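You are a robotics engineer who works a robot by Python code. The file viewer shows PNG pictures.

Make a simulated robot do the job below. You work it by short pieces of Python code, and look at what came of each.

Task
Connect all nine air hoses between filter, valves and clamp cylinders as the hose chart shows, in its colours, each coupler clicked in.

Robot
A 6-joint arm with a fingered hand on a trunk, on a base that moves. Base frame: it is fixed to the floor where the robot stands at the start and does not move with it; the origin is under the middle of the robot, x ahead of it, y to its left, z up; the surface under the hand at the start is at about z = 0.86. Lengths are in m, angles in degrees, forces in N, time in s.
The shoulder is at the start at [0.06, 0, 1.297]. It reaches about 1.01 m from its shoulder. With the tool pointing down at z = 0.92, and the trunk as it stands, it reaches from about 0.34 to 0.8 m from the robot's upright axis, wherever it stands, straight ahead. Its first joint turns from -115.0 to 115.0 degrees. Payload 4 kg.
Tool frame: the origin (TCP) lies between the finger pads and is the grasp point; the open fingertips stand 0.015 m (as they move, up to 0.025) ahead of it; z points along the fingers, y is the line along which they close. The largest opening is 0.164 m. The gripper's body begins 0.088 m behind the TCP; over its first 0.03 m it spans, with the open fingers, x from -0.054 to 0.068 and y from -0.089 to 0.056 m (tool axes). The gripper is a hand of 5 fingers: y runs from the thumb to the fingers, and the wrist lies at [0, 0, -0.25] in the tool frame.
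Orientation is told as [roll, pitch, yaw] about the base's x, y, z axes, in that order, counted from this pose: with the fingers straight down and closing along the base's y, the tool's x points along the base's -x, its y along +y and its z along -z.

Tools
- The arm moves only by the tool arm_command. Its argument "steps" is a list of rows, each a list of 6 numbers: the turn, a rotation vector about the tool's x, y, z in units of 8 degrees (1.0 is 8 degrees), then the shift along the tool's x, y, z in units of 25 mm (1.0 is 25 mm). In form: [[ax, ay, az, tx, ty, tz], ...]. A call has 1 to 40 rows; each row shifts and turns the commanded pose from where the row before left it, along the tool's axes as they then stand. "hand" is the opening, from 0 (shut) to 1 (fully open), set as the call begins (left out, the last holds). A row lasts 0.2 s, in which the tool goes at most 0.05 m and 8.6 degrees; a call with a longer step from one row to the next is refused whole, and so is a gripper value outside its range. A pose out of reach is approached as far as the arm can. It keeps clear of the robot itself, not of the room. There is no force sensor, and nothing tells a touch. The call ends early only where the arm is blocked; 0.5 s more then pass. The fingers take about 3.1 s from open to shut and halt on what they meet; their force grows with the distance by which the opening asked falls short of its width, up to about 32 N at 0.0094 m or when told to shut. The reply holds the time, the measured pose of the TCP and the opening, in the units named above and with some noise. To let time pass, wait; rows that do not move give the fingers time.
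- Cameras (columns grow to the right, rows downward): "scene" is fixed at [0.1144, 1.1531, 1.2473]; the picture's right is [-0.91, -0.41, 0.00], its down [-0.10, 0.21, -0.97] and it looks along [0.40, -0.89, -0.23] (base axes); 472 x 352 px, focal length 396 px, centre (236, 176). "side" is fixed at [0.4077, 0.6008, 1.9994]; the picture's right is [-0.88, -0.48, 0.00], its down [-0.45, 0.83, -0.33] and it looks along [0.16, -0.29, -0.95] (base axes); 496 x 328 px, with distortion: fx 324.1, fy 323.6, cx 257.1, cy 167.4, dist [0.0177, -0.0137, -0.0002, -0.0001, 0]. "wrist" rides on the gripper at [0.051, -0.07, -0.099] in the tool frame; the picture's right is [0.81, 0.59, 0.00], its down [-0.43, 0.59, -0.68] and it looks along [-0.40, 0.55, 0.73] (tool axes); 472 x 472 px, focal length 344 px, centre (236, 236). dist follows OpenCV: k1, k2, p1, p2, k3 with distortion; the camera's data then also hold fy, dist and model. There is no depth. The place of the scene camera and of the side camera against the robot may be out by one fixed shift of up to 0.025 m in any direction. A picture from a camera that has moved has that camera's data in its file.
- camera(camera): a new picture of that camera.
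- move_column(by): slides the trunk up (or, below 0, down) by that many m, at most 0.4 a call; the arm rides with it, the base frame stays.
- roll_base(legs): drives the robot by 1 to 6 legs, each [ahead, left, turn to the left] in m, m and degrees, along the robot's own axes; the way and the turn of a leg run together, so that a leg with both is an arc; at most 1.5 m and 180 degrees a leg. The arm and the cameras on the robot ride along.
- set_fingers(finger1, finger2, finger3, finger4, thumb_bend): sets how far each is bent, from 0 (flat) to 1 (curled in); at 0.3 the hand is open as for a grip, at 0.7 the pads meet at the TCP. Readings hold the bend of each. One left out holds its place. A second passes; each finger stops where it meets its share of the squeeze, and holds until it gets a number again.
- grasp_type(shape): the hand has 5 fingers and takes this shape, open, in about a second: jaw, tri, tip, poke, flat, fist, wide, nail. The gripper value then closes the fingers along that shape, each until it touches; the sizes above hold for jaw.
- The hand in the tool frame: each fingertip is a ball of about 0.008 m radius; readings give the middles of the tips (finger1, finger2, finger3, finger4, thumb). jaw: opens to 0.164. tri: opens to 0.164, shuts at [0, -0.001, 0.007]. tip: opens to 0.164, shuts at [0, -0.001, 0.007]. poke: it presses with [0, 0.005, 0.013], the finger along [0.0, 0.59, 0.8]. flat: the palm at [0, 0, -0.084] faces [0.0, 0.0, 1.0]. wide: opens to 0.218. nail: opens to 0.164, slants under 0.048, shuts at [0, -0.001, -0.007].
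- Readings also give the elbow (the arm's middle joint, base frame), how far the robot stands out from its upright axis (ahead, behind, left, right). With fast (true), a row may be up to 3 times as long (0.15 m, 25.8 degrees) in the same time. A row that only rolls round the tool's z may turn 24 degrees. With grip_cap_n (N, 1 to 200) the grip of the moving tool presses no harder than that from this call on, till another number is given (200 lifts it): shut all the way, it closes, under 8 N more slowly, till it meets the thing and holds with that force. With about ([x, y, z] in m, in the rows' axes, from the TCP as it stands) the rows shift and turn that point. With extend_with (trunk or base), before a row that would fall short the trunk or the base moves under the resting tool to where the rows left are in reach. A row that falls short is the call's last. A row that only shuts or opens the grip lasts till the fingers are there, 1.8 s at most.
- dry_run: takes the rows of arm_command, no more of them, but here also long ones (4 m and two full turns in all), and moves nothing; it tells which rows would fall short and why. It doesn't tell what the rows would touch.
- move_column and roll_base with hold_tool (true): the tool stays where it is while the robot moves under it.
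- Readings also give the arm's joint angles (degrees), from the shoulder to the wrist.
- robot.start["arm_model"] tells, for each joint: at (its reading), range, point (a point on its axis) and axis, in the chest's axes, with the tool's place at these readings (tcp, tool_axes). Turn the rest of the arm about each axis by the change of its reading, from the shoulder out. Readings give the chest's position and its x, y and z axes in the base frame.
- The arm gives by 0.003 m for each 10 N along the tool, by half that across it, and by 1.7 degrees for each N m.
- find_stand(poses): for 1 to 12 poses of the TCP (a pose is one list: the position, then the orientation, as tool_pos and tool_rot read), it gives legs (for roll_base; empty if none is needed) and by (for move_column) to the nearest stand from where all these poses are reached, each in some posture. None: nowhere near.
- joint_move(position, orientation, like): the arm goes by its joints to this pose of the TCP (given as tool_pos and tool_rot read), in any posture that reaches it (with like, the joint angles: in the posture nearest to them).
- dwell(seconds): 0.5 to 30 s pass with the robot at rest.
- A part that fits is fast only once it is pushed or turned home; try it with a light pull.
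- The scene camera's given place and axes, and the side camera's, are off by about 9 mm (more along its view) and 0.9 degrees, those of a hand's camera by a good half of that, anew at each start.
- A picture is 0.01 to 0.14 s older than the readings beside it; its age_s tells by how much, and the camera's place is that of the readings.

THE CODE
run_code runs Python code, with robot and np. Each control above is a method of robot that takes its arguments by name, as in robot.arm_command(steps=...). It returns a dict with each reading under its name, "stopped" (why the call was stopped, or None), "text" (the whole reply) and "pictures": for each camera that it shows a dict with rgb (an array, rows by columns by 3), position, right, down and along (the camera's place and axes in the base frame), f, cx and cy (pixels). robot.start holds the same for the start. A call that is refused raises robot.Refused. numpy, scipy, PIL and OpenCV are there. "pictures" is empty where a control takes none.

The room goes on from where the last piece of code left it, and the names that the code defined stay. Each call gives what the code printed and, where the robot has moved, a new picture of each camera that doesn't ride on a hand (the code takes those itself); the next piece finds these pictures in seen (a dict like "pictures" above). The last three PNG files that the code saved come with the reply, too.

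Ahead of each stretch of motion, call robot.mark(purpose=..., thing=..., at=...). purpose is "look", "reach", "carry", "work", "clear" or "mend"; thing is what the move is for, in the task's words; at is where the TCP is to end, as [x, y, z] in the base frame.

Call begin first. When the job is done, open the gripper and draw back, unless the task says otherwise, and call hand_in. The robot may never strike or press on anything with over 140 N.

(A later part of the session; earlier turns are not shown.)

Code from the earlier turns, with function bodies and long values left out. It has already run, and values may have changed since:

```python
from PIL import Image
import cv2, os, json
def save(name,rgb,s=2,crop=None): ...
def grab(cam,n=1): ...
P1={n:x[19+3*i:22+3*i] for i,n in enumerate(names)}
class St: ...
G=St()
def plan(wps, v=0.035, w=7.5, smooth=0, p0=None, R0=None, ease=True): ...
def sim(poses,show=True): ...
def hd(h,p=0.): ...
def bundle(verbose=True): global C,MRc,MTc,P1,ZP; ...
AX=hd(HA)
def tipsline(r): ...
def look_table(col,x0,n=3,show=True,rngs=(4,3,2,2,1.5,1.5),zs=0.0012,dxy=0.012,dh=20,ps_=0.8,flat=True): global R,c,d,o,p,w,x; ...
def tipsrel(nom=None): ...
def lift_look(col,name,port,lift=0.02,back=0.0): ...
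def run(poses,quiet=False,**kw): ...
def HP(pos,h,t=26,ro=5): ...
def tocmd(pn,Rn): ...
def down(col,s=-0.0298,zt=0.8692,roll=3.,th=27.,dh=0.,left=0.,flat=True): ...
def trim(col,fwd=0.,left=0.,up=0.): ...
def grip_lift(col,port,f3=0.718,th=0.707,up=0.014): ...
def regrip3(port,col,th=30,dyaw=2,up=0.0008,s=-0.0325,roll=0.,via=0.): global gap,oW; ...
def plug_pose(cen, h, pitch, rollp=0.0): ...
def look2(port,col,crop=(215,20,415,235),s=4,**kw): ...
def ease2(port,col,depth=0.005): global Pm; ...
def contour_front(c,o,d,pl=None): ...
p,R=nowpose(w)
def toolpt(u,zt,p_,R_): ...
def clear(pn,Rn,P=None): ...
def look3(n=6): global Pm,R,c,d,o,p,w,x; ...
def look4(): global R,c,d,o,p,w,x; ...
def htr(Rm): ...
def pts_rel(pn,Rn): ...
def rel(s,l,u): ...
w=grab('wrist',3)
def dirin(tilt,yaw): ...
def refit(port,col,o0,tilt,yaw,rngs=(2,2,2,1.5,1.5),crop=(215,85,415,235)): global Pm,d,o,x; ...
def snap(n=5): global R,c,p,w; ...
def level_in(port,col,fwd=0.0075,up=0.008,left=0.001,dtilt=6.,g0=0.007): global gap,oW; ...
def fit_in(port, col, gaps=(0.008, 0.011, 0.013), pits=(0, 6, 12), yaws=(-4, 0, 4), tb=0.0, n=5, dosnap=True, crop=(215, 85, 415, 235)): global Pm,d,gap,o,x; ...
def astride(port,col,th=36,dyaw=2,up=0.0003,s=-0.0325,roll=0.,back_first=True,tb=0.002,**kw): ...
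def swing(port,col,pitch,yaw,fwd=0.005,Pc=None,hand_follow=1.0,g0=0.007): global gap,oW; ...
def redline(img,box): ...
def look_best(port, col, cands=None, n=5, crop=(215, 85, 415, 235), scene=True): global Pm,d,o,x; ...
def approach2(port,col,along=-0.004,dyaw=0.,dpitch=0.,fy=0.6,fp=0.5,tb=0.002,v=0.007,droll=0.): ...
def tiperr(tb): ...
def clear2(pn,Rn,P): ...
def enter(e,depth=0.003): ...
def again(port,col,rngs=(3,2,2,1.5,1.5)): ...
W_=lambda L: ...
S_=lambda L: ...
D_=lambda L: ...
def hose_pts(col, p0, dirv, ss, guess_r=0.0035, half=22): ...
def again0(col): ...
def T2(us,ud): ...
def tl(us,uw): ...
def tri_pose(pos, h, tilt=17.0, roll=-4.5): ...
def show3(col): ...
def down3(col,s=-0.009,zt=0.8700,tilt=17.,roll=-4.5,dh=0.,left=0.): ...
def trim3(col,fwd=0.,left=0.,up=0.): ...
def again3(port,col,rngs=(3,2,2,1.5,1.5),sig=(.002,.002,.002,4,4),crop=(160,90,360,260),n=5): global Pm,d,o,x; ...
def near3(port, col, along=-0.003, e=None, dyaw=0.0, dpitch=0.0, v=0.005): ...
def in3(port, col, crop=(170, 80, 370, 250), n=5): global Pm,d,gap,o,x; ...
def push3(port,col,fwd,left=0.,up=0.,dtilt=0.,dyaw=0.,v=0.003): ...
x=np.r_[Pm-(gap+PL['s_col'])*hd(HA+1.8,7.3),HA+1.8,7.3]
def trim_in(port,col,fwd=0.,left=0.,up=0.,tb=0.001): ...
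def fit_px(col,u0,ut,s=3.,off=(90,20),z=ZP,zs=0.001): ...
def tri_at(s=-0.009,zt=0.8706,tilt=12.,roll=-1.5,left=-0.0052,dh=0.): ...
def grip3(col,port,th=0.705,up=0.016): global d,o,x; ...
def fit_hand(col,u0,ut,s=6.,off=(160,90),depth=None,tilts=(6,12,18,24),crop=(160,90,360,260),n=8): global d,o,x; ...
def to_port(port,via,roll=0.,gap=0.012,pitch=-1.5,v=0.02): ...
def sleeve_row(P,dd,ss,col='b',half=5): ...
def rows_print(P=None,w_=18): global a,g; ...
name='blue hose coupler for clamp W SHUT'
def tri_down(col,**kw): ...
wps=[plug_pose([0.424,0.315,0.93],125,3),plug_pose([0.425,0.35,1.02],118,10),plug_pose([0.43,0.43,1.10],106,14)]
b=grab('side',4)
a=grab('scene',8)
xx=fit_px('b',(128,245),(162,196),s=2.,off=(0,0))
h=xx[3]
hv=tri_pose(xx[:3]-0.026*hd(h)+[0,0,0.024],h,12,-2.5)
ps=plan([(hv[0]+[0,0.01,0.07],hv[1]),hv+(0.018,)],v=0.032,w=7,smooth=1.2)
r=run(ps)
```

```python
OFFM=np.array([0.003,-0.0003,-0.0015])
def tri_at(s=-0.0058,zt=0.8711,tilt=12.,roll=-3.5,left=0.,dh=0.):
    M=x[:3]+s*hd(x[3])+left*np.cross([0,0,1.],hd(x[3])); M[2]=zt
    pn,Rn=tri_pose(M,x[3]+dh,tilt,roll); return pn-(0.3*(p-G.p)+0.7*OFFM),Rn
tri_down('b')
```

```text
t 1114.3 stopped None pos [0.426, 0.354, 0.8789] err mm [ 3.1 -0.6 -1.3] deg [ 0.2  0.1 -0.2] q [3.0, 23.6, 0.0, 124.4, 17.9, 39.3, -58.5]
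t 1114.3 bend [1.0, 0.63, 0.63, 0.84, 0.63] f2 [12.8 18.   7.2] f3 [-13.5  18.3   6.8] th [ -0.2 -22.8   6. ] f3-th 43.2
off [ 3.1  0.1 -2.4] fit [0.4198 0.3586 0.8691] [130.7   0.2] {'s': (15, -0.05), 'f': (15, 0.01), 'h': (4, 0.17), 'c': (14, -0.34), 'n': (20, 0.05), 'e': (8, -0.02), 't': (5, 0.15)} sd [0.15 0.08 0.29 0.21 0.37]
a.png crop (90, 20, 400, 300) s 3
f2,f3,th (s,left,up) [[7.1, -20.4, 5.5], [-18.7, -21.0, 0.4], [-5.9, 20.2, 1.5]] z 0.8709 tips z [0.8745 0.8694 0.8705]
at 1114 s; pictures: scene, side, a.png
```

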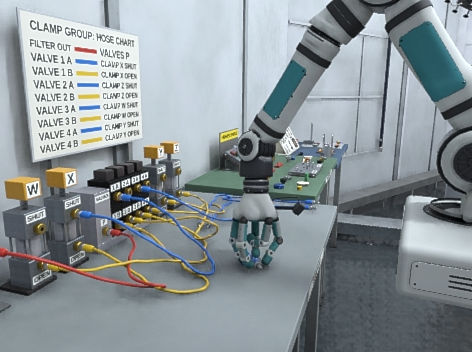

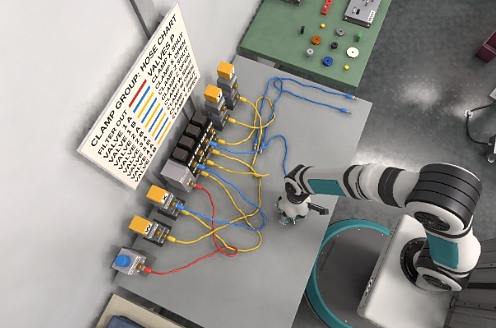

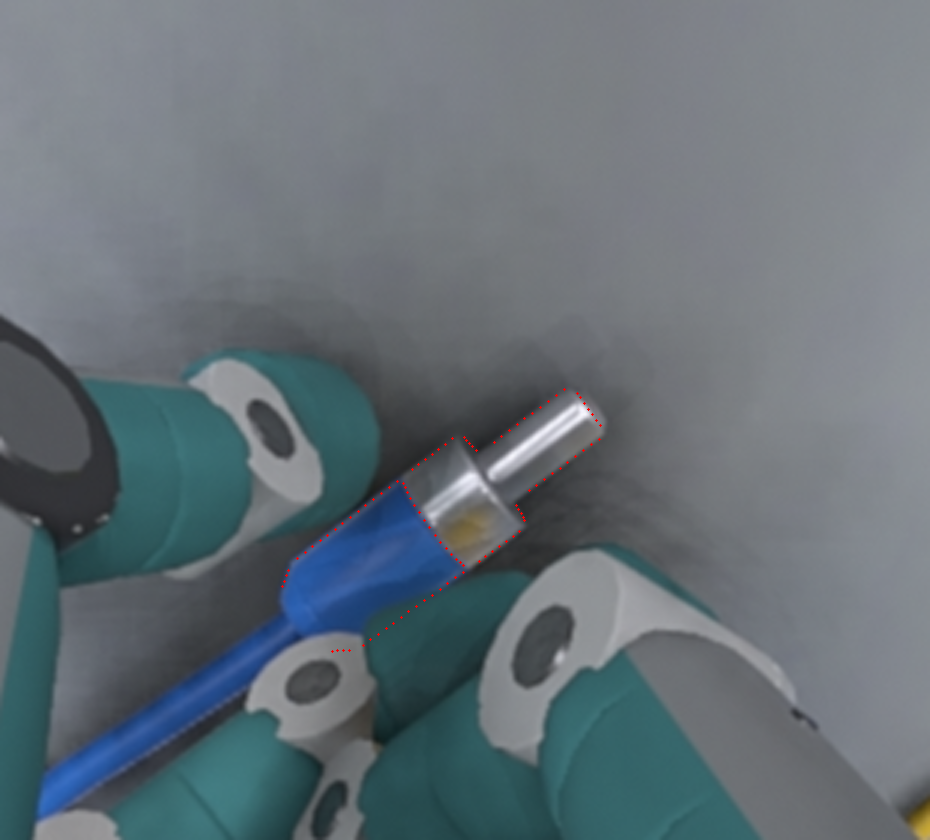

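```python
r=robot.set_fingers(finger2=0.688,finger3=0.688,thumb_bend=0.688); G.last=r; tipsline(r)
snap(3); save('b.png',w['rgb'],5,(150,100,350,260))
robot.mark(purpose='carry',thing=name,at=[float(v) for v in P1['WS']-AX*0.03])
r=run(plan([(G.p+[0,0,0.001],G.R,0.0006),(G.p+[0,0,0.016],G.R,0.006)],smooth=0.5)); tipsline(r)
o=np.array([0.0055,-0.002,0.0125]); d=np.array([np.cos(0.22),0,np.sin(0.22)]); again3(None,'b',rngs=(6,4,3,2,1.5,1.5),sig=(.004,.004,.003,8,6))
```

```text
t 1115.4 bend [1.0, 0.67, 0.65, 0.84, 0.7] f2 [ 5.7 11.5  8.3] f3 [-9.9 14.8  7.9] th [ -0.3 -12.1   8. ] f3-th 28.6
t 1116.9 stopped None pos [0.4256, 0.3547, 0.8947] err mm [ 2.7  0.1 -1.5] deg [ 0.1  0.2 -0.2] q [2.9, 21.4, 0.0, 124.5, 17.2, 41.4, -57.4]
t 1116.9 bend [1.0, 0.68, 0.67, 0.84, 0.7] f2 [7.3 9.5 6.5] f3 [-8.1 11.8  8.5] th [ -0.1 -16.8   5.7] f3-th 29.8
fit [0.4176 0.3622 0.8841] [134.3  -0.1] {'s': (0, None), 'f': (9, 0.09), 'h': (0, None), 'c': (11, 0.05), 'n': (7, -0.36), 'e': (3, 0.75), 't': (2, -0.37)} sd [0.44 0.3  0.92 0.83 1.27]
inhand [ 8.  -2.5 11.6] tilt 12.1 yaw 3.7 cost 118.4 tips [[-2.5, -11.6, 5.5], [-17.3, -13.2, 0.4], [-8.3, 15.1, 3.2]]
a.png crop (160, 90, 360, 260) s 6
at 1117 s; pictures: scene, side, b.png, a.png
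```

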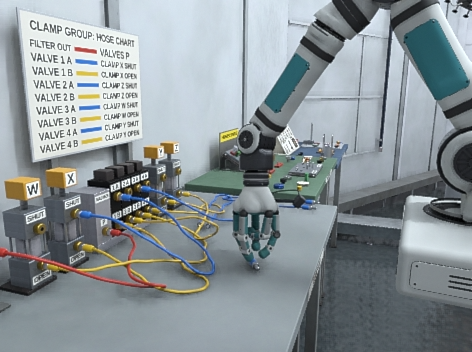

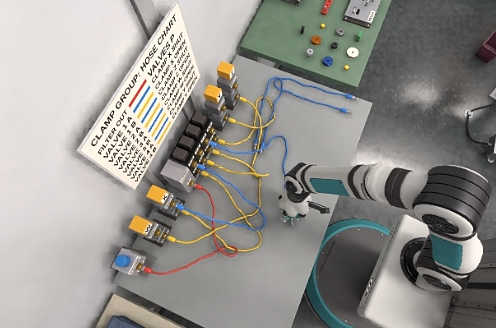

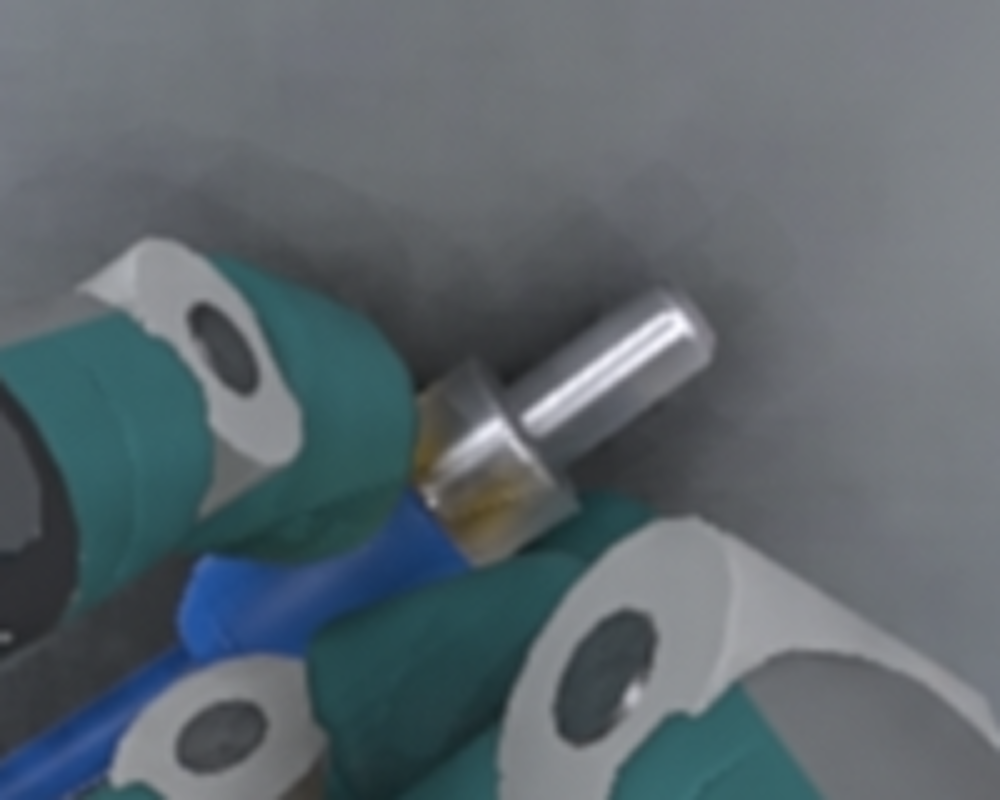

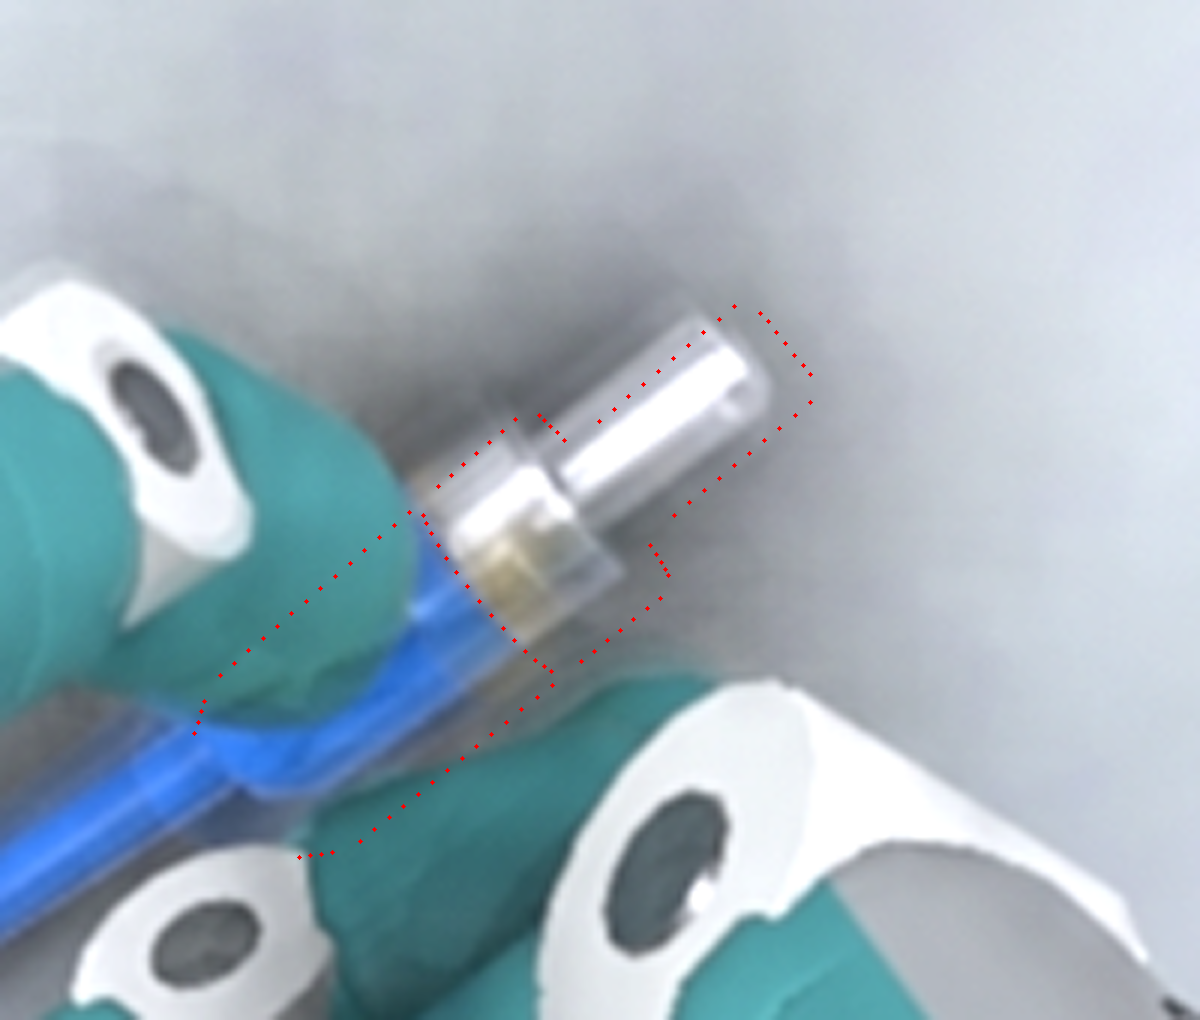

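```python
ims=[]
for k in range(4):
    r_=robot.camera(camera='wrist'); ims.append(r_['pictures']['wrist']['rgb'][90:270,140:350]); print(r_.get('clock'),r_.get('fingertips'),r_.get('bend'))
Image.fromarray(cv2.resize(np.vstack([np.hstack(ims[:2]),np.hstack(ims[2:])]),None,fx=3,fy=3,interpolation=cv2.INTER_CUBIC)).save('a.png')
a=grab('scene',4); save('b.png',a['rgb'],14,(220,225,285,280))
```

```text
None None None
None None None
None None None
None None None
at 1117 s; pictures: a.png, b.png
```

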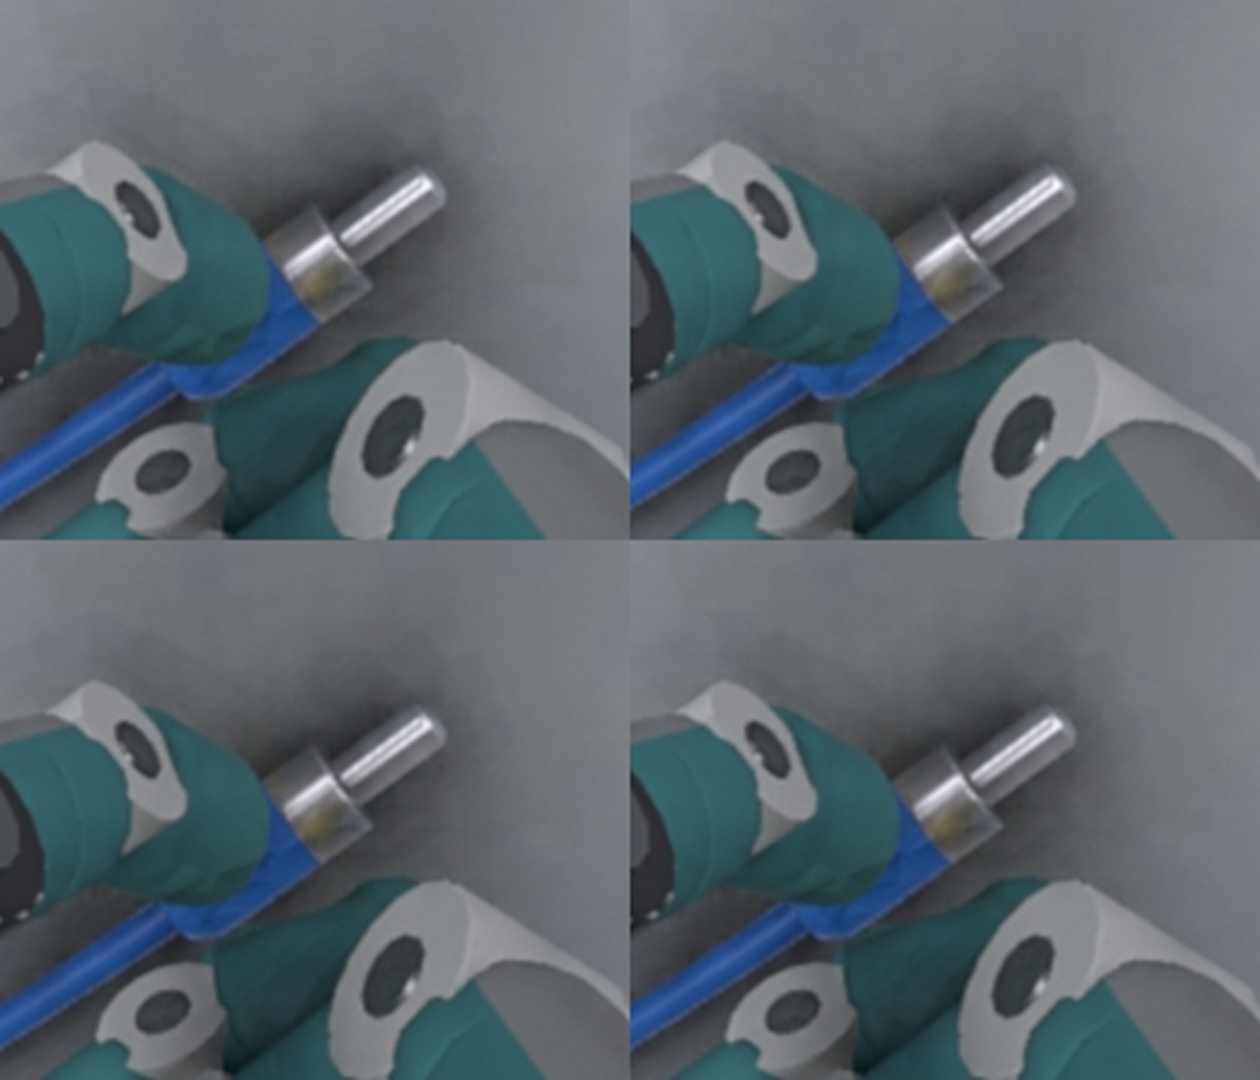

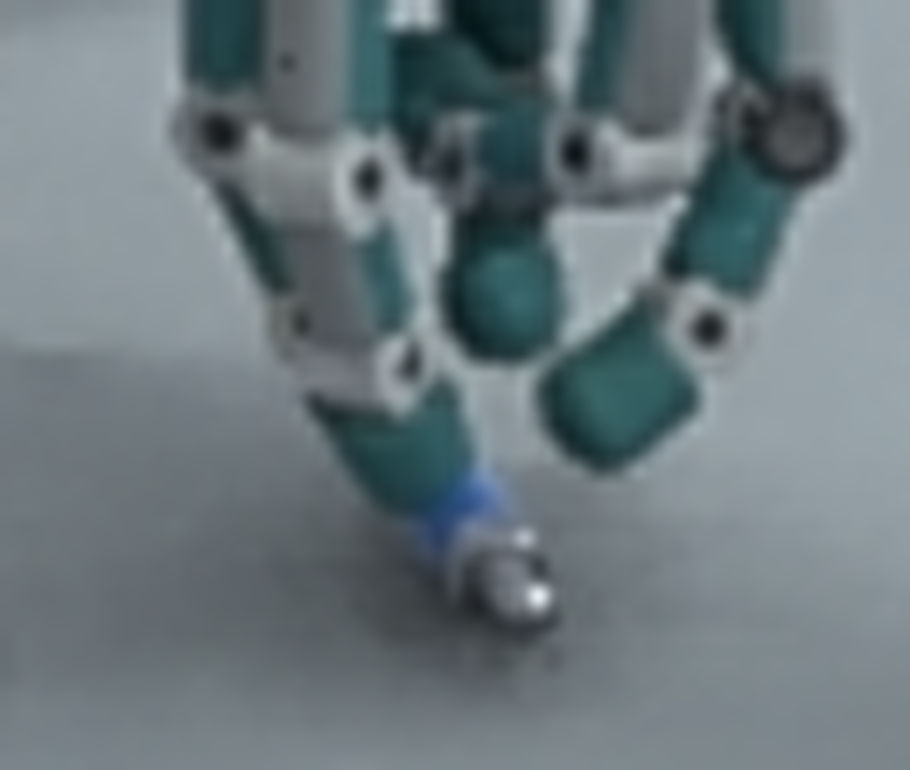

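```python
r=robot.dwell(seconds=0.5); G.last=r; tipsline(r); print(r['text'])
print([k for k in r.keys()])
print(robot.start['text'][:3000])
```

```text
t 1117.7 bend [1.0, 0.67, 0.67, 0.84, 0.7] f2 [ 7.7 10.1  7.1] f3 [-7.5 10.4  7.6] th [  0.2 -13.5   5.7] f3-th 25.2
clock: 1117.7
tool_pos: [0.4258, 0.3546, 0.8946]
tool_rot: [3.5, 12.2, -48.7]
gripper_width: 0.0437
shape: fingers
bend: [1.0, 0.67, 0.67, 0.84, 0.7]
fingertips: [[-0.0206, 0.0052, -0.0474], [0.0077, 0.0101, 0.0071], [-0.0075, 0.0104, 0.0076], [0.0119, 0.0032, -0.0155], [0.0002, -0.0135, 0.0057]]
joint angles: [3.0, 21.4, 0.0, 124.4, 17.2, 41.4, -57.5]
elbow: [0.1893, 0.3167, 1.452]
trunk travel left (down, up): [-0.665, 0.325]
robot x, y, heading: [-0.0344, 0.3295, 0.2]
stands out: [0.543, 0.317, 0.308, 0.308]
chest position: [-0.0338, 0.3256, 1.1364]
chest axes: [[1.0, 0.0013, -0.0012], [-0.0013, 1.0, -0.0008], [0.0012, 0.0008, 1.0]]
['stopped', 'text', 'clock', 'tool_pos', 'tool_rot', 'gripper_width', 'shape', 'bend', 'fingertips', 'joint angles', 'elbow', 'trunk travel left (down, up)', 'robot x, y, heading', 'stands out', 'chest position', 'chest axes', 'pictures']
clock: 0.0
tool_pos: [0.5138, 0.081, 1.2543]
tool_rot: [0.0, 0.2, 0.0]
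gripper_width: 0.1639
shape: jaw
bend: [0.3, 0.3, 0.3, 0.3, 0.3]
fingertips: [[0.0851, -0.0281, 0.0073], [0.0529, 0.0731, 0.0073], [-0.0531, 0.0727, 0.0065], [-0.0849, -0.0283, 0.0069], [-0.0001, -0.0893, 0.007]]
joint angles: [-10.0, 6.2, 0.0, 109.2, 0.0, 64.6, -80.0]
elbow: [0.1366, 0.0122, 1.6445]
trunk travel left (down, up): [-0.825, 0.165]
robot x, y, heading: [-0.0002, 0.0016, -0.1]
stands out: [0.61, 0.308, 0.308, 0.308]
chest position: [0.0016, 0.0005, 1.2973]
chest axes: [[1.0, 0.0, -0.001], [0.0, 1.0, -0.0011], [0.001, 0.0011, 1.0]]
at 1118 s; pictures: scene, side
```

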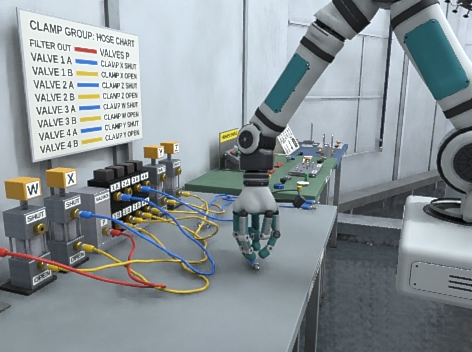

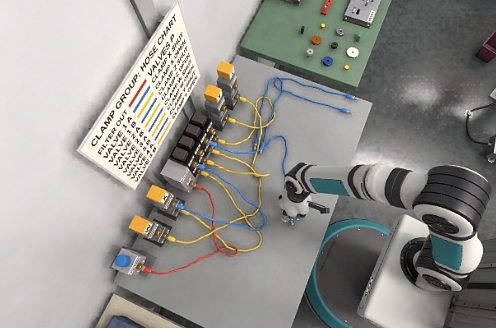

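```python
robot.mark(purpose='mend',thing=name,at=[0.426,0.354,0.879])
r=robot.set_fingers(finger2=0.632,finger3=0.632,thumb_bend=0.628); G.last=r; tipsline(r)
look_table('b',np.r_[0.4198,0.3586,ZP,131,0],dxy=0.008,dh=12,zs=0.001,ps_=2)
pg,Rg=tri_at(s=-0.007,zt=0.8706,tilt=10,roll=-3.0); r=run(plan([(pg+[0,0,0.008],Rg,0.008),(pg,Rg,0.004)],smooth=0.7)); tipsline(r); show3('b')
```

```text
t 1118.9 bend [1.0, 0.63, 0.63, 0.84, 0.62] f2 [12.8 18.1  7. ] f3 [-12.9  17.3   6.3] th [ -0.1 -23.9   6.4] f3-th 43.1
off [ 2.9  0.9 -2.4] fit [0.4247 0.3643 0.8682] [128.7  -2.1] {'s': (24, -0.03), 'f': (15, 0.03), 'h': (8, 0.31), 'c': (14, -0.09), 'n': (20, -0.0), 'e': (10, 0.32), 't': (7, -0.63)} sd [0.18 0.09 0.32 0.24 0.37]
a.png crop (90, 20, 400, 300) s 3
t 1120.3 stopped None pos [0.4313, 0.3585, 0.8777] err mm [ 3.4 -0.3 -1.7] deg [-0.  -0.1 -0.2] q [1.4, 23.1, 0.0, 124.8, 16.1, 37.2, -53.3]
t 1120.3 bend [1.0, 0.63, 0.63, 0.84, 0.62] f2 [12.8 18.1  7. ] f3 [-12.9  17.3   6.3] th [ -0.1 -23.9   6.4] f3-th 43.1
off [ 2.4  0.6 -1.3] fit [0.4239 0.3638 0.8697] [129.8  -0.6] {'s': (15, 0.18), 'f': (15, 0.02), 'h': (4, -0.24), 'c': (14, -0.17), 'n': (20, 0.01), 'e': (9, -0.3), 't': (6, 0.32)} sd [0.18 0.08 0.33 0.2  0.39]
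a.png crop (90, 20, 400, 300) s 3
f2,f3,th (s,left,up) [[5.8, -20.7, 4.6], [-19.5, -19.5, 0.5], [-6.0, 21.5, 0.7]] z 0.8711 tips z [0.8743 0.8705 0.8705]
at 1120 s; pictures: scene, side, a.png
```

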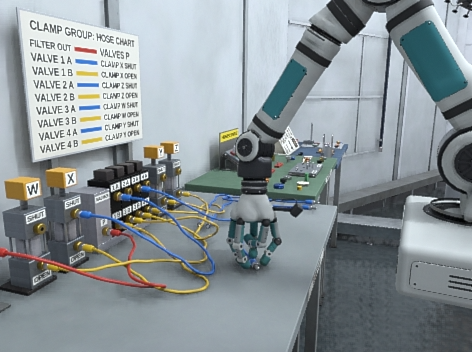

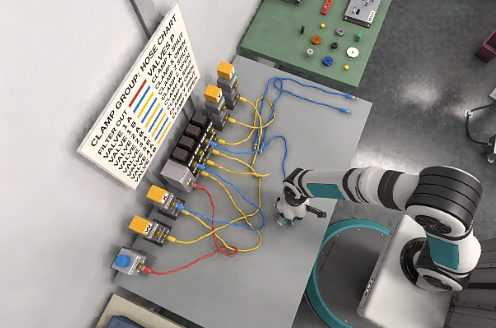

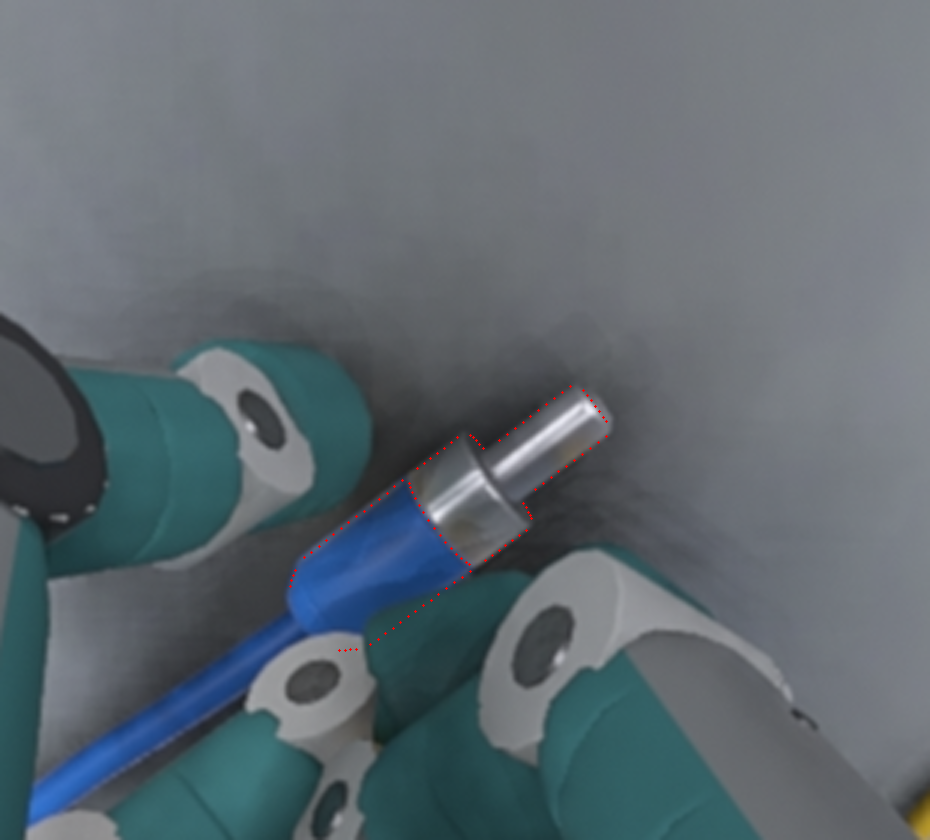

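```python
import inspect
show3('b')
```

```text
off [ 2.4  0.6 -1.3] fit [0.4239 0.3638 0.8698] [129.8  -0.6] {'s': (15, 0.21), 'f': (15, -0.01), 'h': (4, -0.21), 'c': (14, -0.18), 'n': (20, 0.02), 'e': (8, -0.36), 't': (6, 0.35)} sd [0.18 0.08 0.34 0.21 0.41]
a.png crop (90, 20, 400, 300) s 3
f2,f3,th (s,left,up) [[5.8, -20.7, 4.6], [-19.5, -19.6, 0.5], [-6.0, 21.4, 0.6]] z 0.8711 tips z [0.8743 0.8705 0.8705]
at 1120 s; pictures: a.png
```

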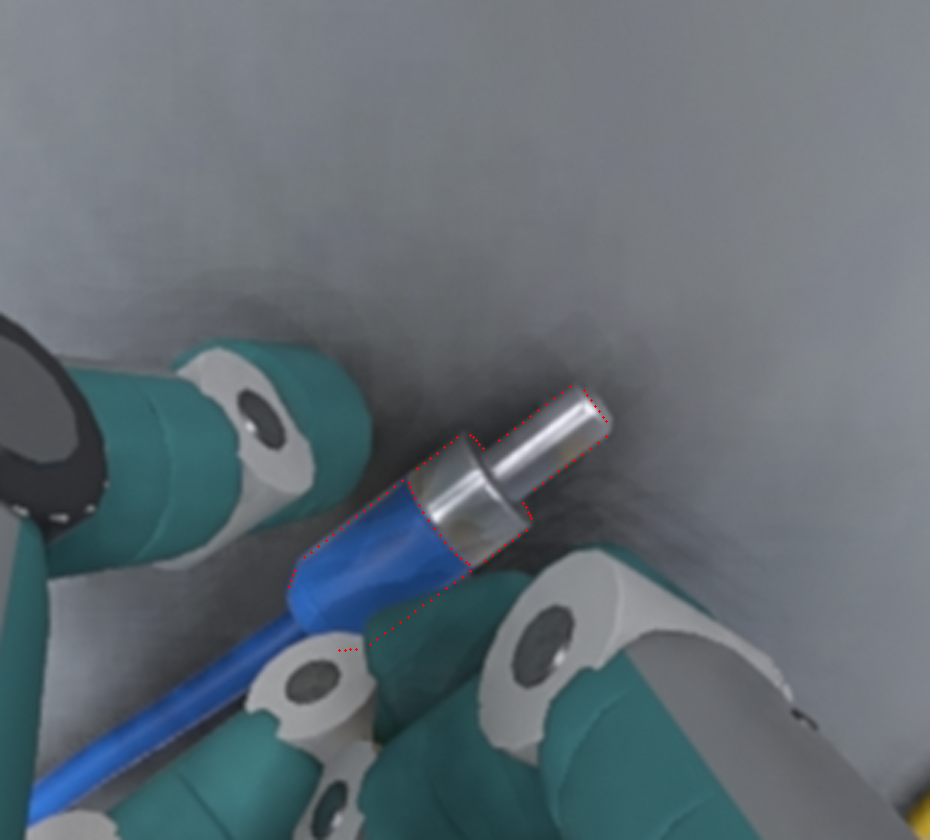

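```python
robot.mark(purpose='reach',thing=name,at=[float(v) for v in G.p-[0,0,0.0007]])
r=run(plan([(G.p-[0,0,0.0007],G.R,0.002)])); tipsline(r)
r=robot.set_fingers(finger2=0.668,finger3=0.668,thumb_bend=0.668); G.last=r; tipsline(r)
show3('b')
```

```text
t 1121.0 stopped None pos [0.4317, 0.358, 0.8773] err mm [ 3.8 -0.8 -1.4] deg [-0.  -0.1 -0.2] q [1.4, 23.3, 0.0, 124.7, 16.1, 37.2, -53.3]
t 1121.0 bend [1.0, 0.63, 0.63, 0.84, 0.62] f2 [12.8 18.1  7. ] f3 [-12.9  17.3   6.3] th [ -0.1 -23.9   6.4] f3-th 43.1
t 1122.3 bend [1.0, 0.65, 0.64, 0.84, 0.7] f2 [ 9.3 15.6  8. ] f3 [-12.8  16.3   5.7] th [  0.1 -11.2   0.9] f3-th 30.8
off [ 3.1  0.5 -1.8] fit [0.4246 0.364  0.8716] [129.1   0.1] {'s': (0, None), 'f': (3, -0.06), 'h': (0, None), 'c': (9, -0.13), 'n': (15, -0.34), 'e': (9, 0.13), 't': (7, 0.04)} sd [0.43 0.23 0.7  0.75 0.89]
a.png crop (90, 20, 400, 300) s 3
f2,f3,th (s,left,up) [[2.6, -18.1, -0.1], [-19.6, -18.6, -1.6], [-7.3, 9.1, 3.9]] z 0.8699 tips z [0.8714 0.8699 0.8754]
at 1123 s; pictures: scene, side, a.png
```

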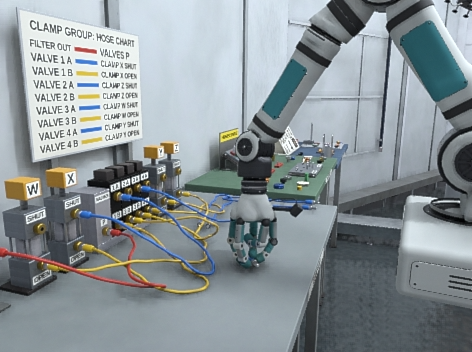

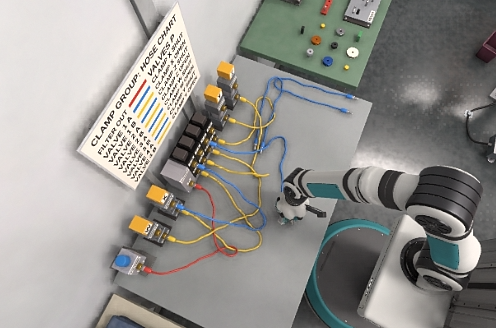

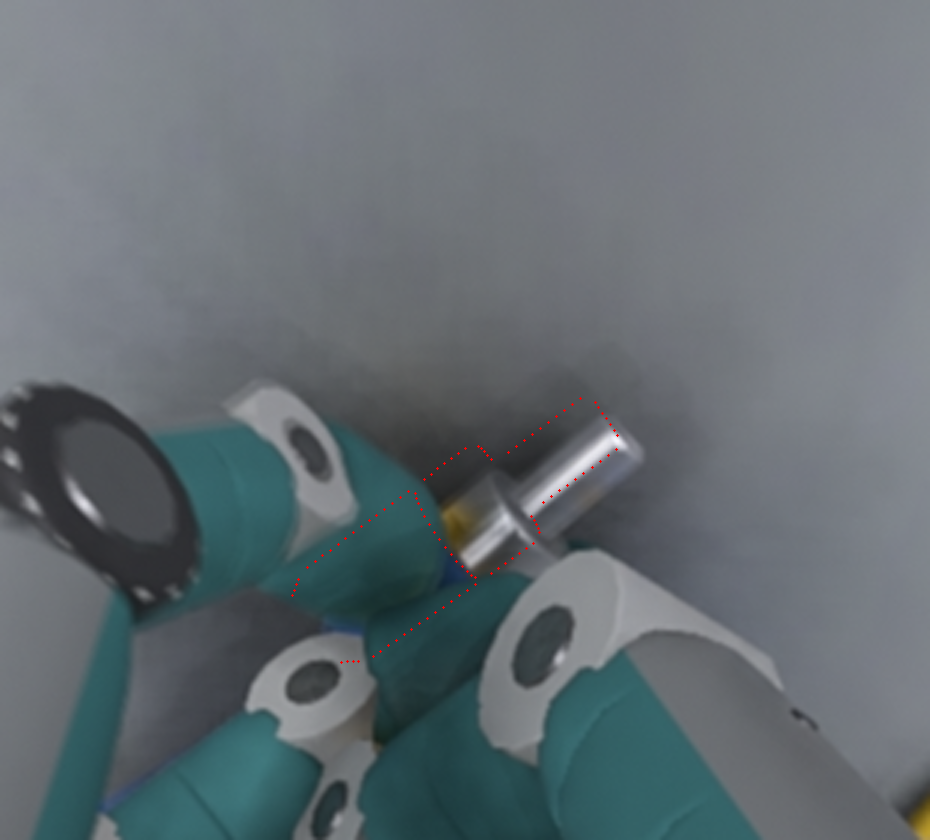

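```python
robot.mark(purpose='mend',thing=name,at=[float(v) for v in G.p])
r=robot.set_fingers(thumb_bend=0.615); G.last=r; tipsline(r)
x0=x.copy(); x0[:3]=np.array([0.4239,0.3638,0.8698])-0.003*np.cross([0,0,1.],hd(130)); x=x0
look_table('b',x0,dxy=0.006,dh=8,zs=0.001,ps_=2); print(tipsrel().round(1).tolist())
```

```text
t 1124.1 bend [1.0, 0.66, 0.69, 0.84, 0.59] f2 [ 8.9 13.2  6.7] f3 [-8.3  7.3  6.5] th [  0.1 -27.1   4.9] f3-th 35.4
off [ 2.7  0.7 -1.2] fit [0.4168 0.3639 0.8695] [130.1  -0.2] {'s': (22, -0.05), 'f': (15, -0.05), 'h': (5, -0.1), 'c': (14, -0.2), 'n': (20, 0.03), 'e': (6, -0.07), 't': (5, 0.17)} sd [0.12 0.06 0.23 0.19 0.34]
a.png crop (90, 20, 400, 300) s 3
[[-2.8, -21.5, 3.6], [-19.6, -15.3, 0.4], [-10.6, 19.0, 1.7]]
at 1124 s; pictures: scene, side, a.png
```

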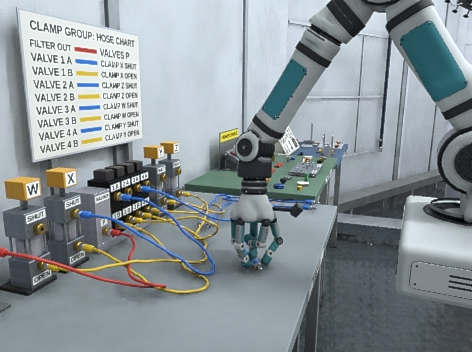

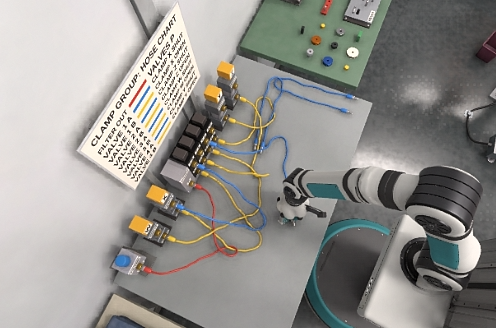

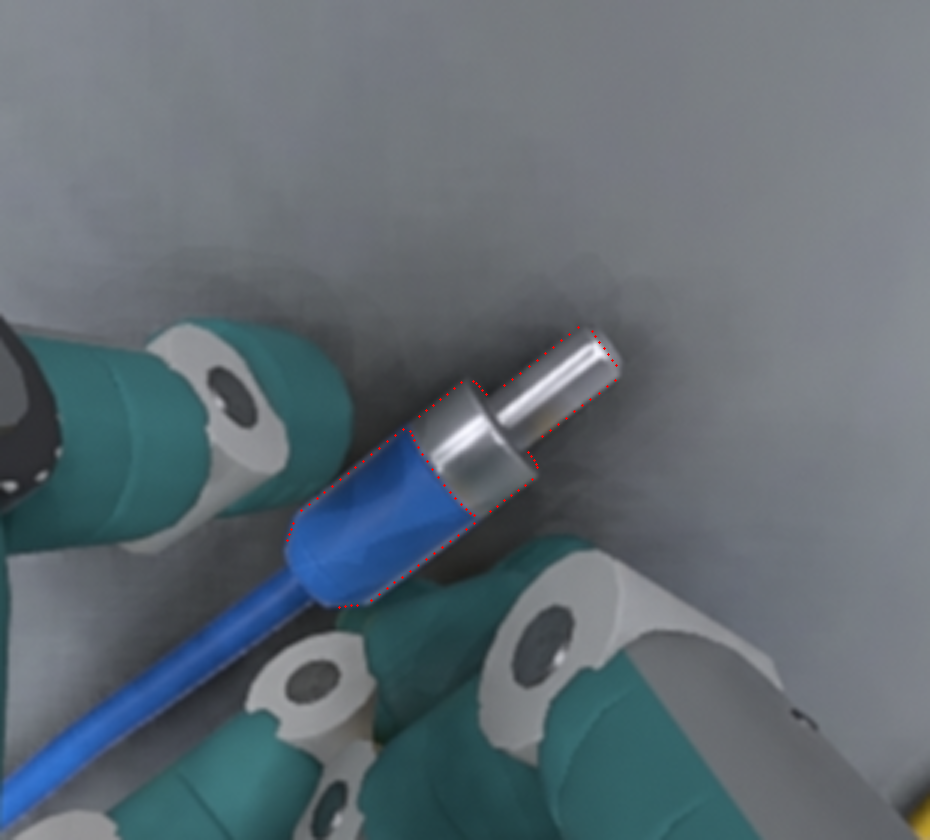

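```python
robot.mark(purpose='reach',thing=name,at=[float(v) for v in G.p+hd(130)*0.005+[0,0,0.0013]])
lf=np.cross([0,0,1.],hd(130))
r=run(plan([(G.p+[0,0,0.003],G.R,0.003),(G.p+[0,0,0.003]+hd(130)*0.005+lf*0.0015,G.R,0.003)])); tipsline(r)
look_table('b',x,dxy=0.004,dh=6,zs=0.001,ps_=2); print(tipsrel().round(1).tolist(), ((np.array(G.last['fingertips'])@R.T+p)[[1,2,4],2]).round(4))
```

```text
t 1125.1 stopped None pos [0.4263, 0.3615, 0.8805] err mm [ 2.7 -0.1 -1.2] deg [-0.  -0.1 -0.2] q [1.0, 22.4, 0.0, 125.5, 16.2, 37.1, -53.0]
t 1125.1 bend [1.0, 0.66, 0.66, 0.84, 0.61] f2 [ 8.9 13.2  6.7] f3 [-8.8 13.1  6.9] th [ -0.2 -26.9   7.1] f3-th 40.9
off [ 2.8  0.5 -1.5] fit [0.416  0.3631 0.8696] [129.9  -0.3] {'s': (21, -0.06), 'f': (15, -0.02), 'h': (8, 0.05), 'c': (14, -0.32), 'n': (20, -0.01), 'e': (10, -0.13), 't': (6, 0.57)} sd [0.14 0.05 0.24 0.18 0.3 ]
a.png crop (90, 20, 400, 300) s 3
[[2.1, -21.0, 6.2], [-15.2, -20.6, 2.9], [-5.7, 19.2, 2.1]] [0.8759 0.8726 0.8718]
at 1125 s; pictures: scene, side, a.png
```

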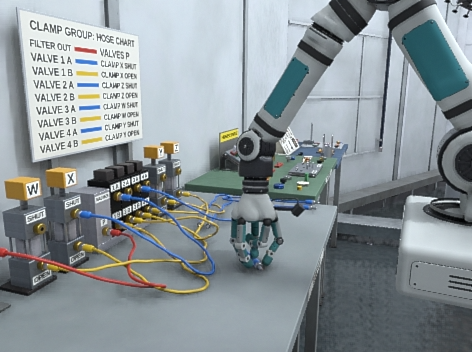

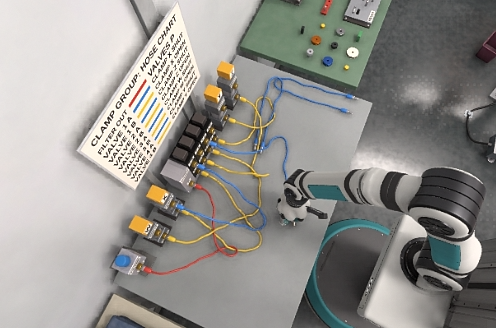

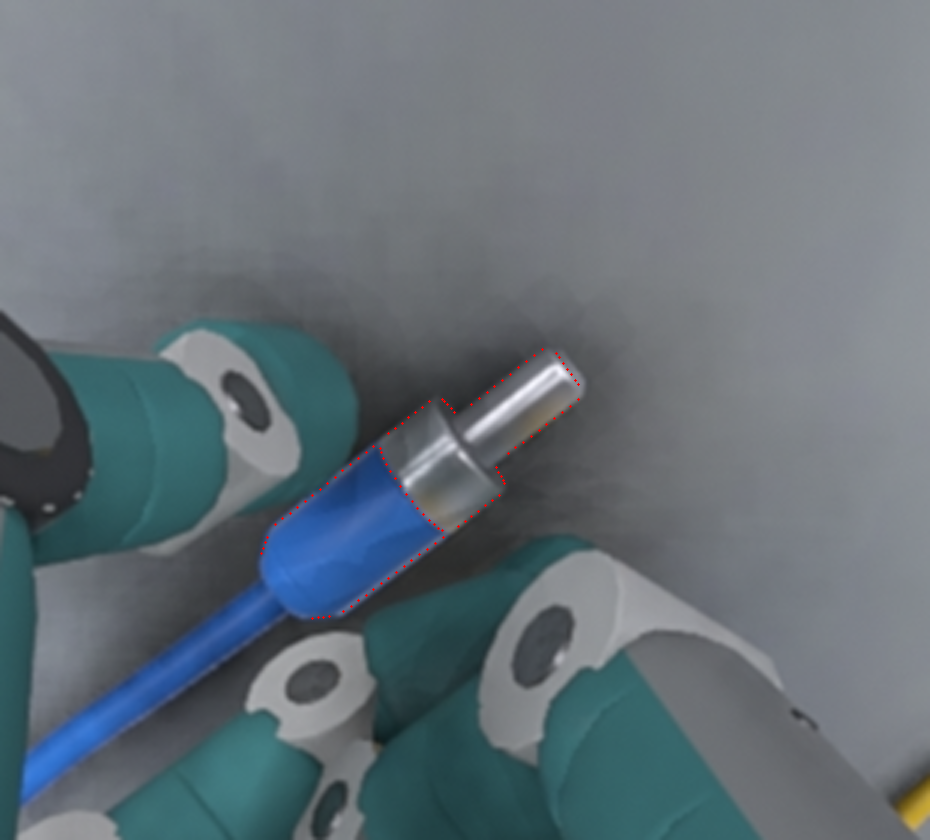

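```python
r=run(plan([(G.p+lf*0.005-[0,0,0.0016],G.R,0.003)])); tipsline(r)
r=robot.set_fingers(thumb_bend=0.655); G.last=r; tipsline(r)
look_table('b',x,dxy=0.003,dh=4,zs=0.001,ps_=2); print(tipsrel().round(1).tolist(), ((np.array(G.last['fingertips'])@R.T+p)[[1,2,4],2]).round(4))
```

```text
t 1125.7 stopped None pos [0.4225, 0.3576, 0.8792] err mm [ 2.7 -0.8 -0.9] deg [-0.  -0.1 -0.2] q [1.5, 22.1, 0.0, 126.3, 16.4, 36.7, -53.7]
t 1125.7 bend [1.0, 0.66, 0.66, 0.84, 0.61] f2 [ 8.9 13.2  6.7] f3 [-8.8 13.1  6.9] th [ -0.2 -26.9   7.1] f3-th 40.9
t 1127.0 bend [1.0, 0.66, 0.66, 0.84, 0.68] f2 [ 8.9 13.2  6.7] f3 [-8.8 13.1  6.9] th [  0.7 -16.9   6.1] f3-th 31.5
off [ 2.5  0.4 -1.5] fit [0.4168 0.3637 0.8685] [129.9   0.2] {'s': (4, -0.63), 'f': (12, 0.0), 'h': (4, -0.02), 'c': (14, -0.76), 'n': (20, 0.07), 'e': (10, -0.19), 't': (6, 0.27)} sd [0.21 0.09 0.42 0.22 0.47]
a.png crop (90, 20, 400, 300) s 3
[[2.4, -14.7, 5.7], [-15.0, -14.3, 2.5], [-5.1, 15.5, 3.3]] [0.8742 0.871  0.8718]
at 1127 s; pictures: scene, side, a.png
```

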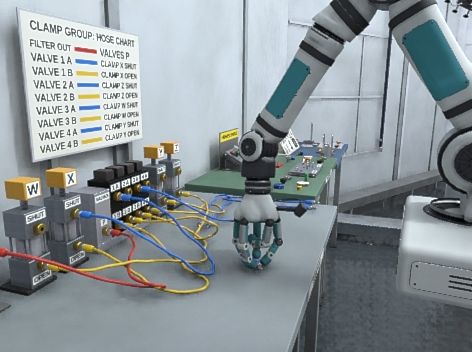

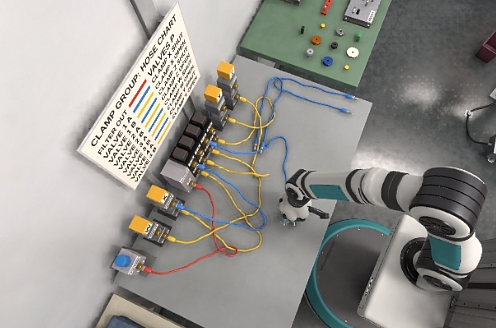

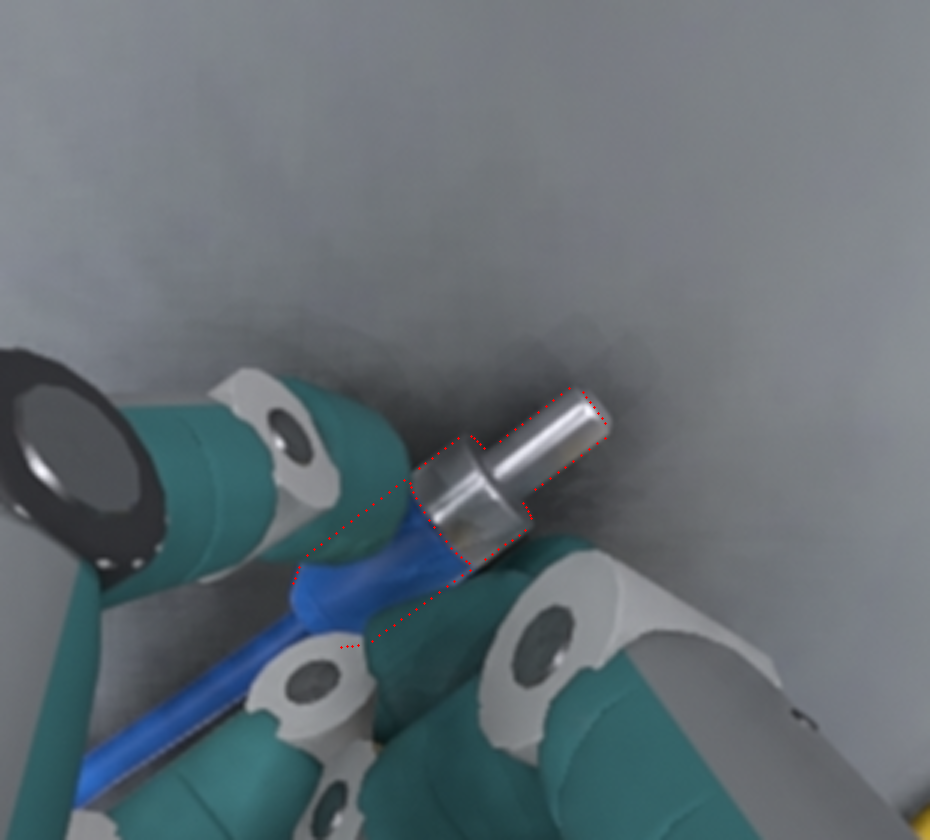

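```python
r=robot.set_fingers(finger2=0.684,finger3=0.684,thumb_bend=0.675); G.last=r; tipsline(r)
look_table('b',x,dxy=0.002,dh=4,zs=0.0006,ps_=2); print(tipsrel().round(1).tolist(), ((np.array(G.last['fingertips'])@R.T+p)[[1,2,4],2]).round(4))
```

```text
t 1128.3 bend [1.0, 0.7, 0.69, 0.84, 0.7] f2 [5.9 7.6 6.2] f3 [-7.4  7.2  6.8] th [  0.3 -18.1   4.7] f3-th 26.5
off [ 2.6  0.5 -1.4] fit [0.4143 0.361  0.8689] [123.6  -0.2] {'s': (3, 0.71), 'f': (9, -0.01), 'h': (8, -0.21), 'c': (9, -0.53), 'n': (20, 0.05), 'e': (8, -0.17), 't': (5, 0.1)} sd [0.14 0.06 0.24 0.24 0.33]
a.png crop (90, 20, 400, 300) s 3
[[1.3, -12.7, 5.1], [-11.6, -13.6, 2.1], [-6.6, 12.4, 4.2]] [0.874  0.871  0.8731]
at 1128 s; pictures: scene, side, a.png
```

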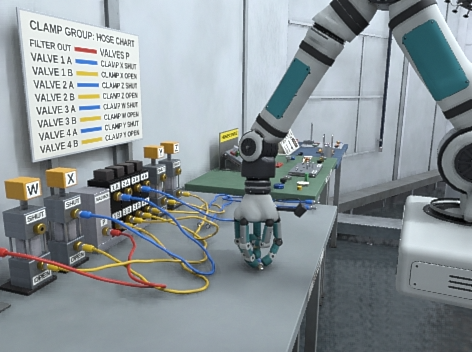

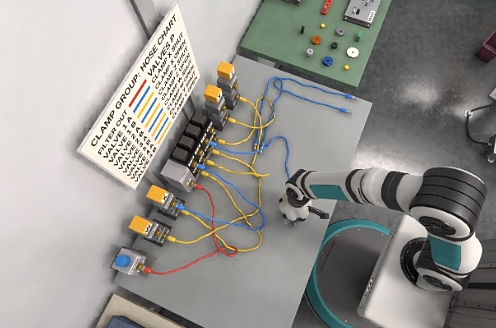

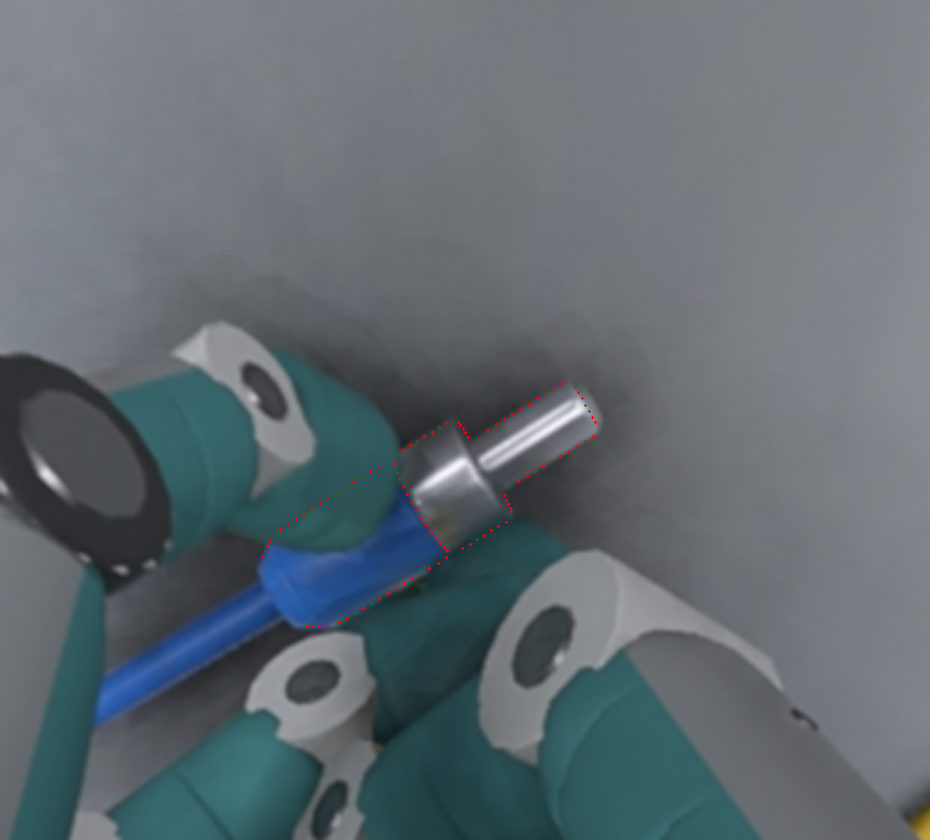

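```python
robot.mark(purpose='carry',thing=name,at=[float(v) for v in P1['WS']-AX*0.03])
r=run(plan([(G.p+[0,0,0.016],G.R,0.004)],smooth=0.5)); tipsline(r)
again3(None,'b')
```

```text
t 1129.9 stopped None pos [0.423, 0.3591, 0.8949] err mm [ 3.2  0.7 -1.2] deg [-0.  -0.1 -0.2] q [1.5, 20.0, 0.0, 126.3, 15.5, 38.9, -52.7]
t 1129.9 bend [1.0, 0.68, 0.67, 0.84, 0.69] f2 [ 7.3 10.8  7.2] f3 [-8.4 11.   7.2] th [-0.4 -8.2  1.4] f3-th 21.6
fit [0.4144 0.3614 0.8852] [125.5  -1.2] {'s': (0, None), 'f': (0, None), 'h': (0, None), 'c': (4, 0.08), 'n': (14, -0.16), 'e': (4, -0.01), 't': (2, -0.09)} sd [0.64 0.41 1.38 1.16 1.84]
inhand [ 5.1 -5.3 10. ] tilt 11.4 yaw -3.0 cost 132.3 tips [[2.4, -15.8, 4.0], [-13.0, -16.9, 1.0], [-7.3, 2.9, 7.2]]
a.png crop (160, 90, 360, 260) s 6
at 1130 s; pictures: scene, side, a.png
```

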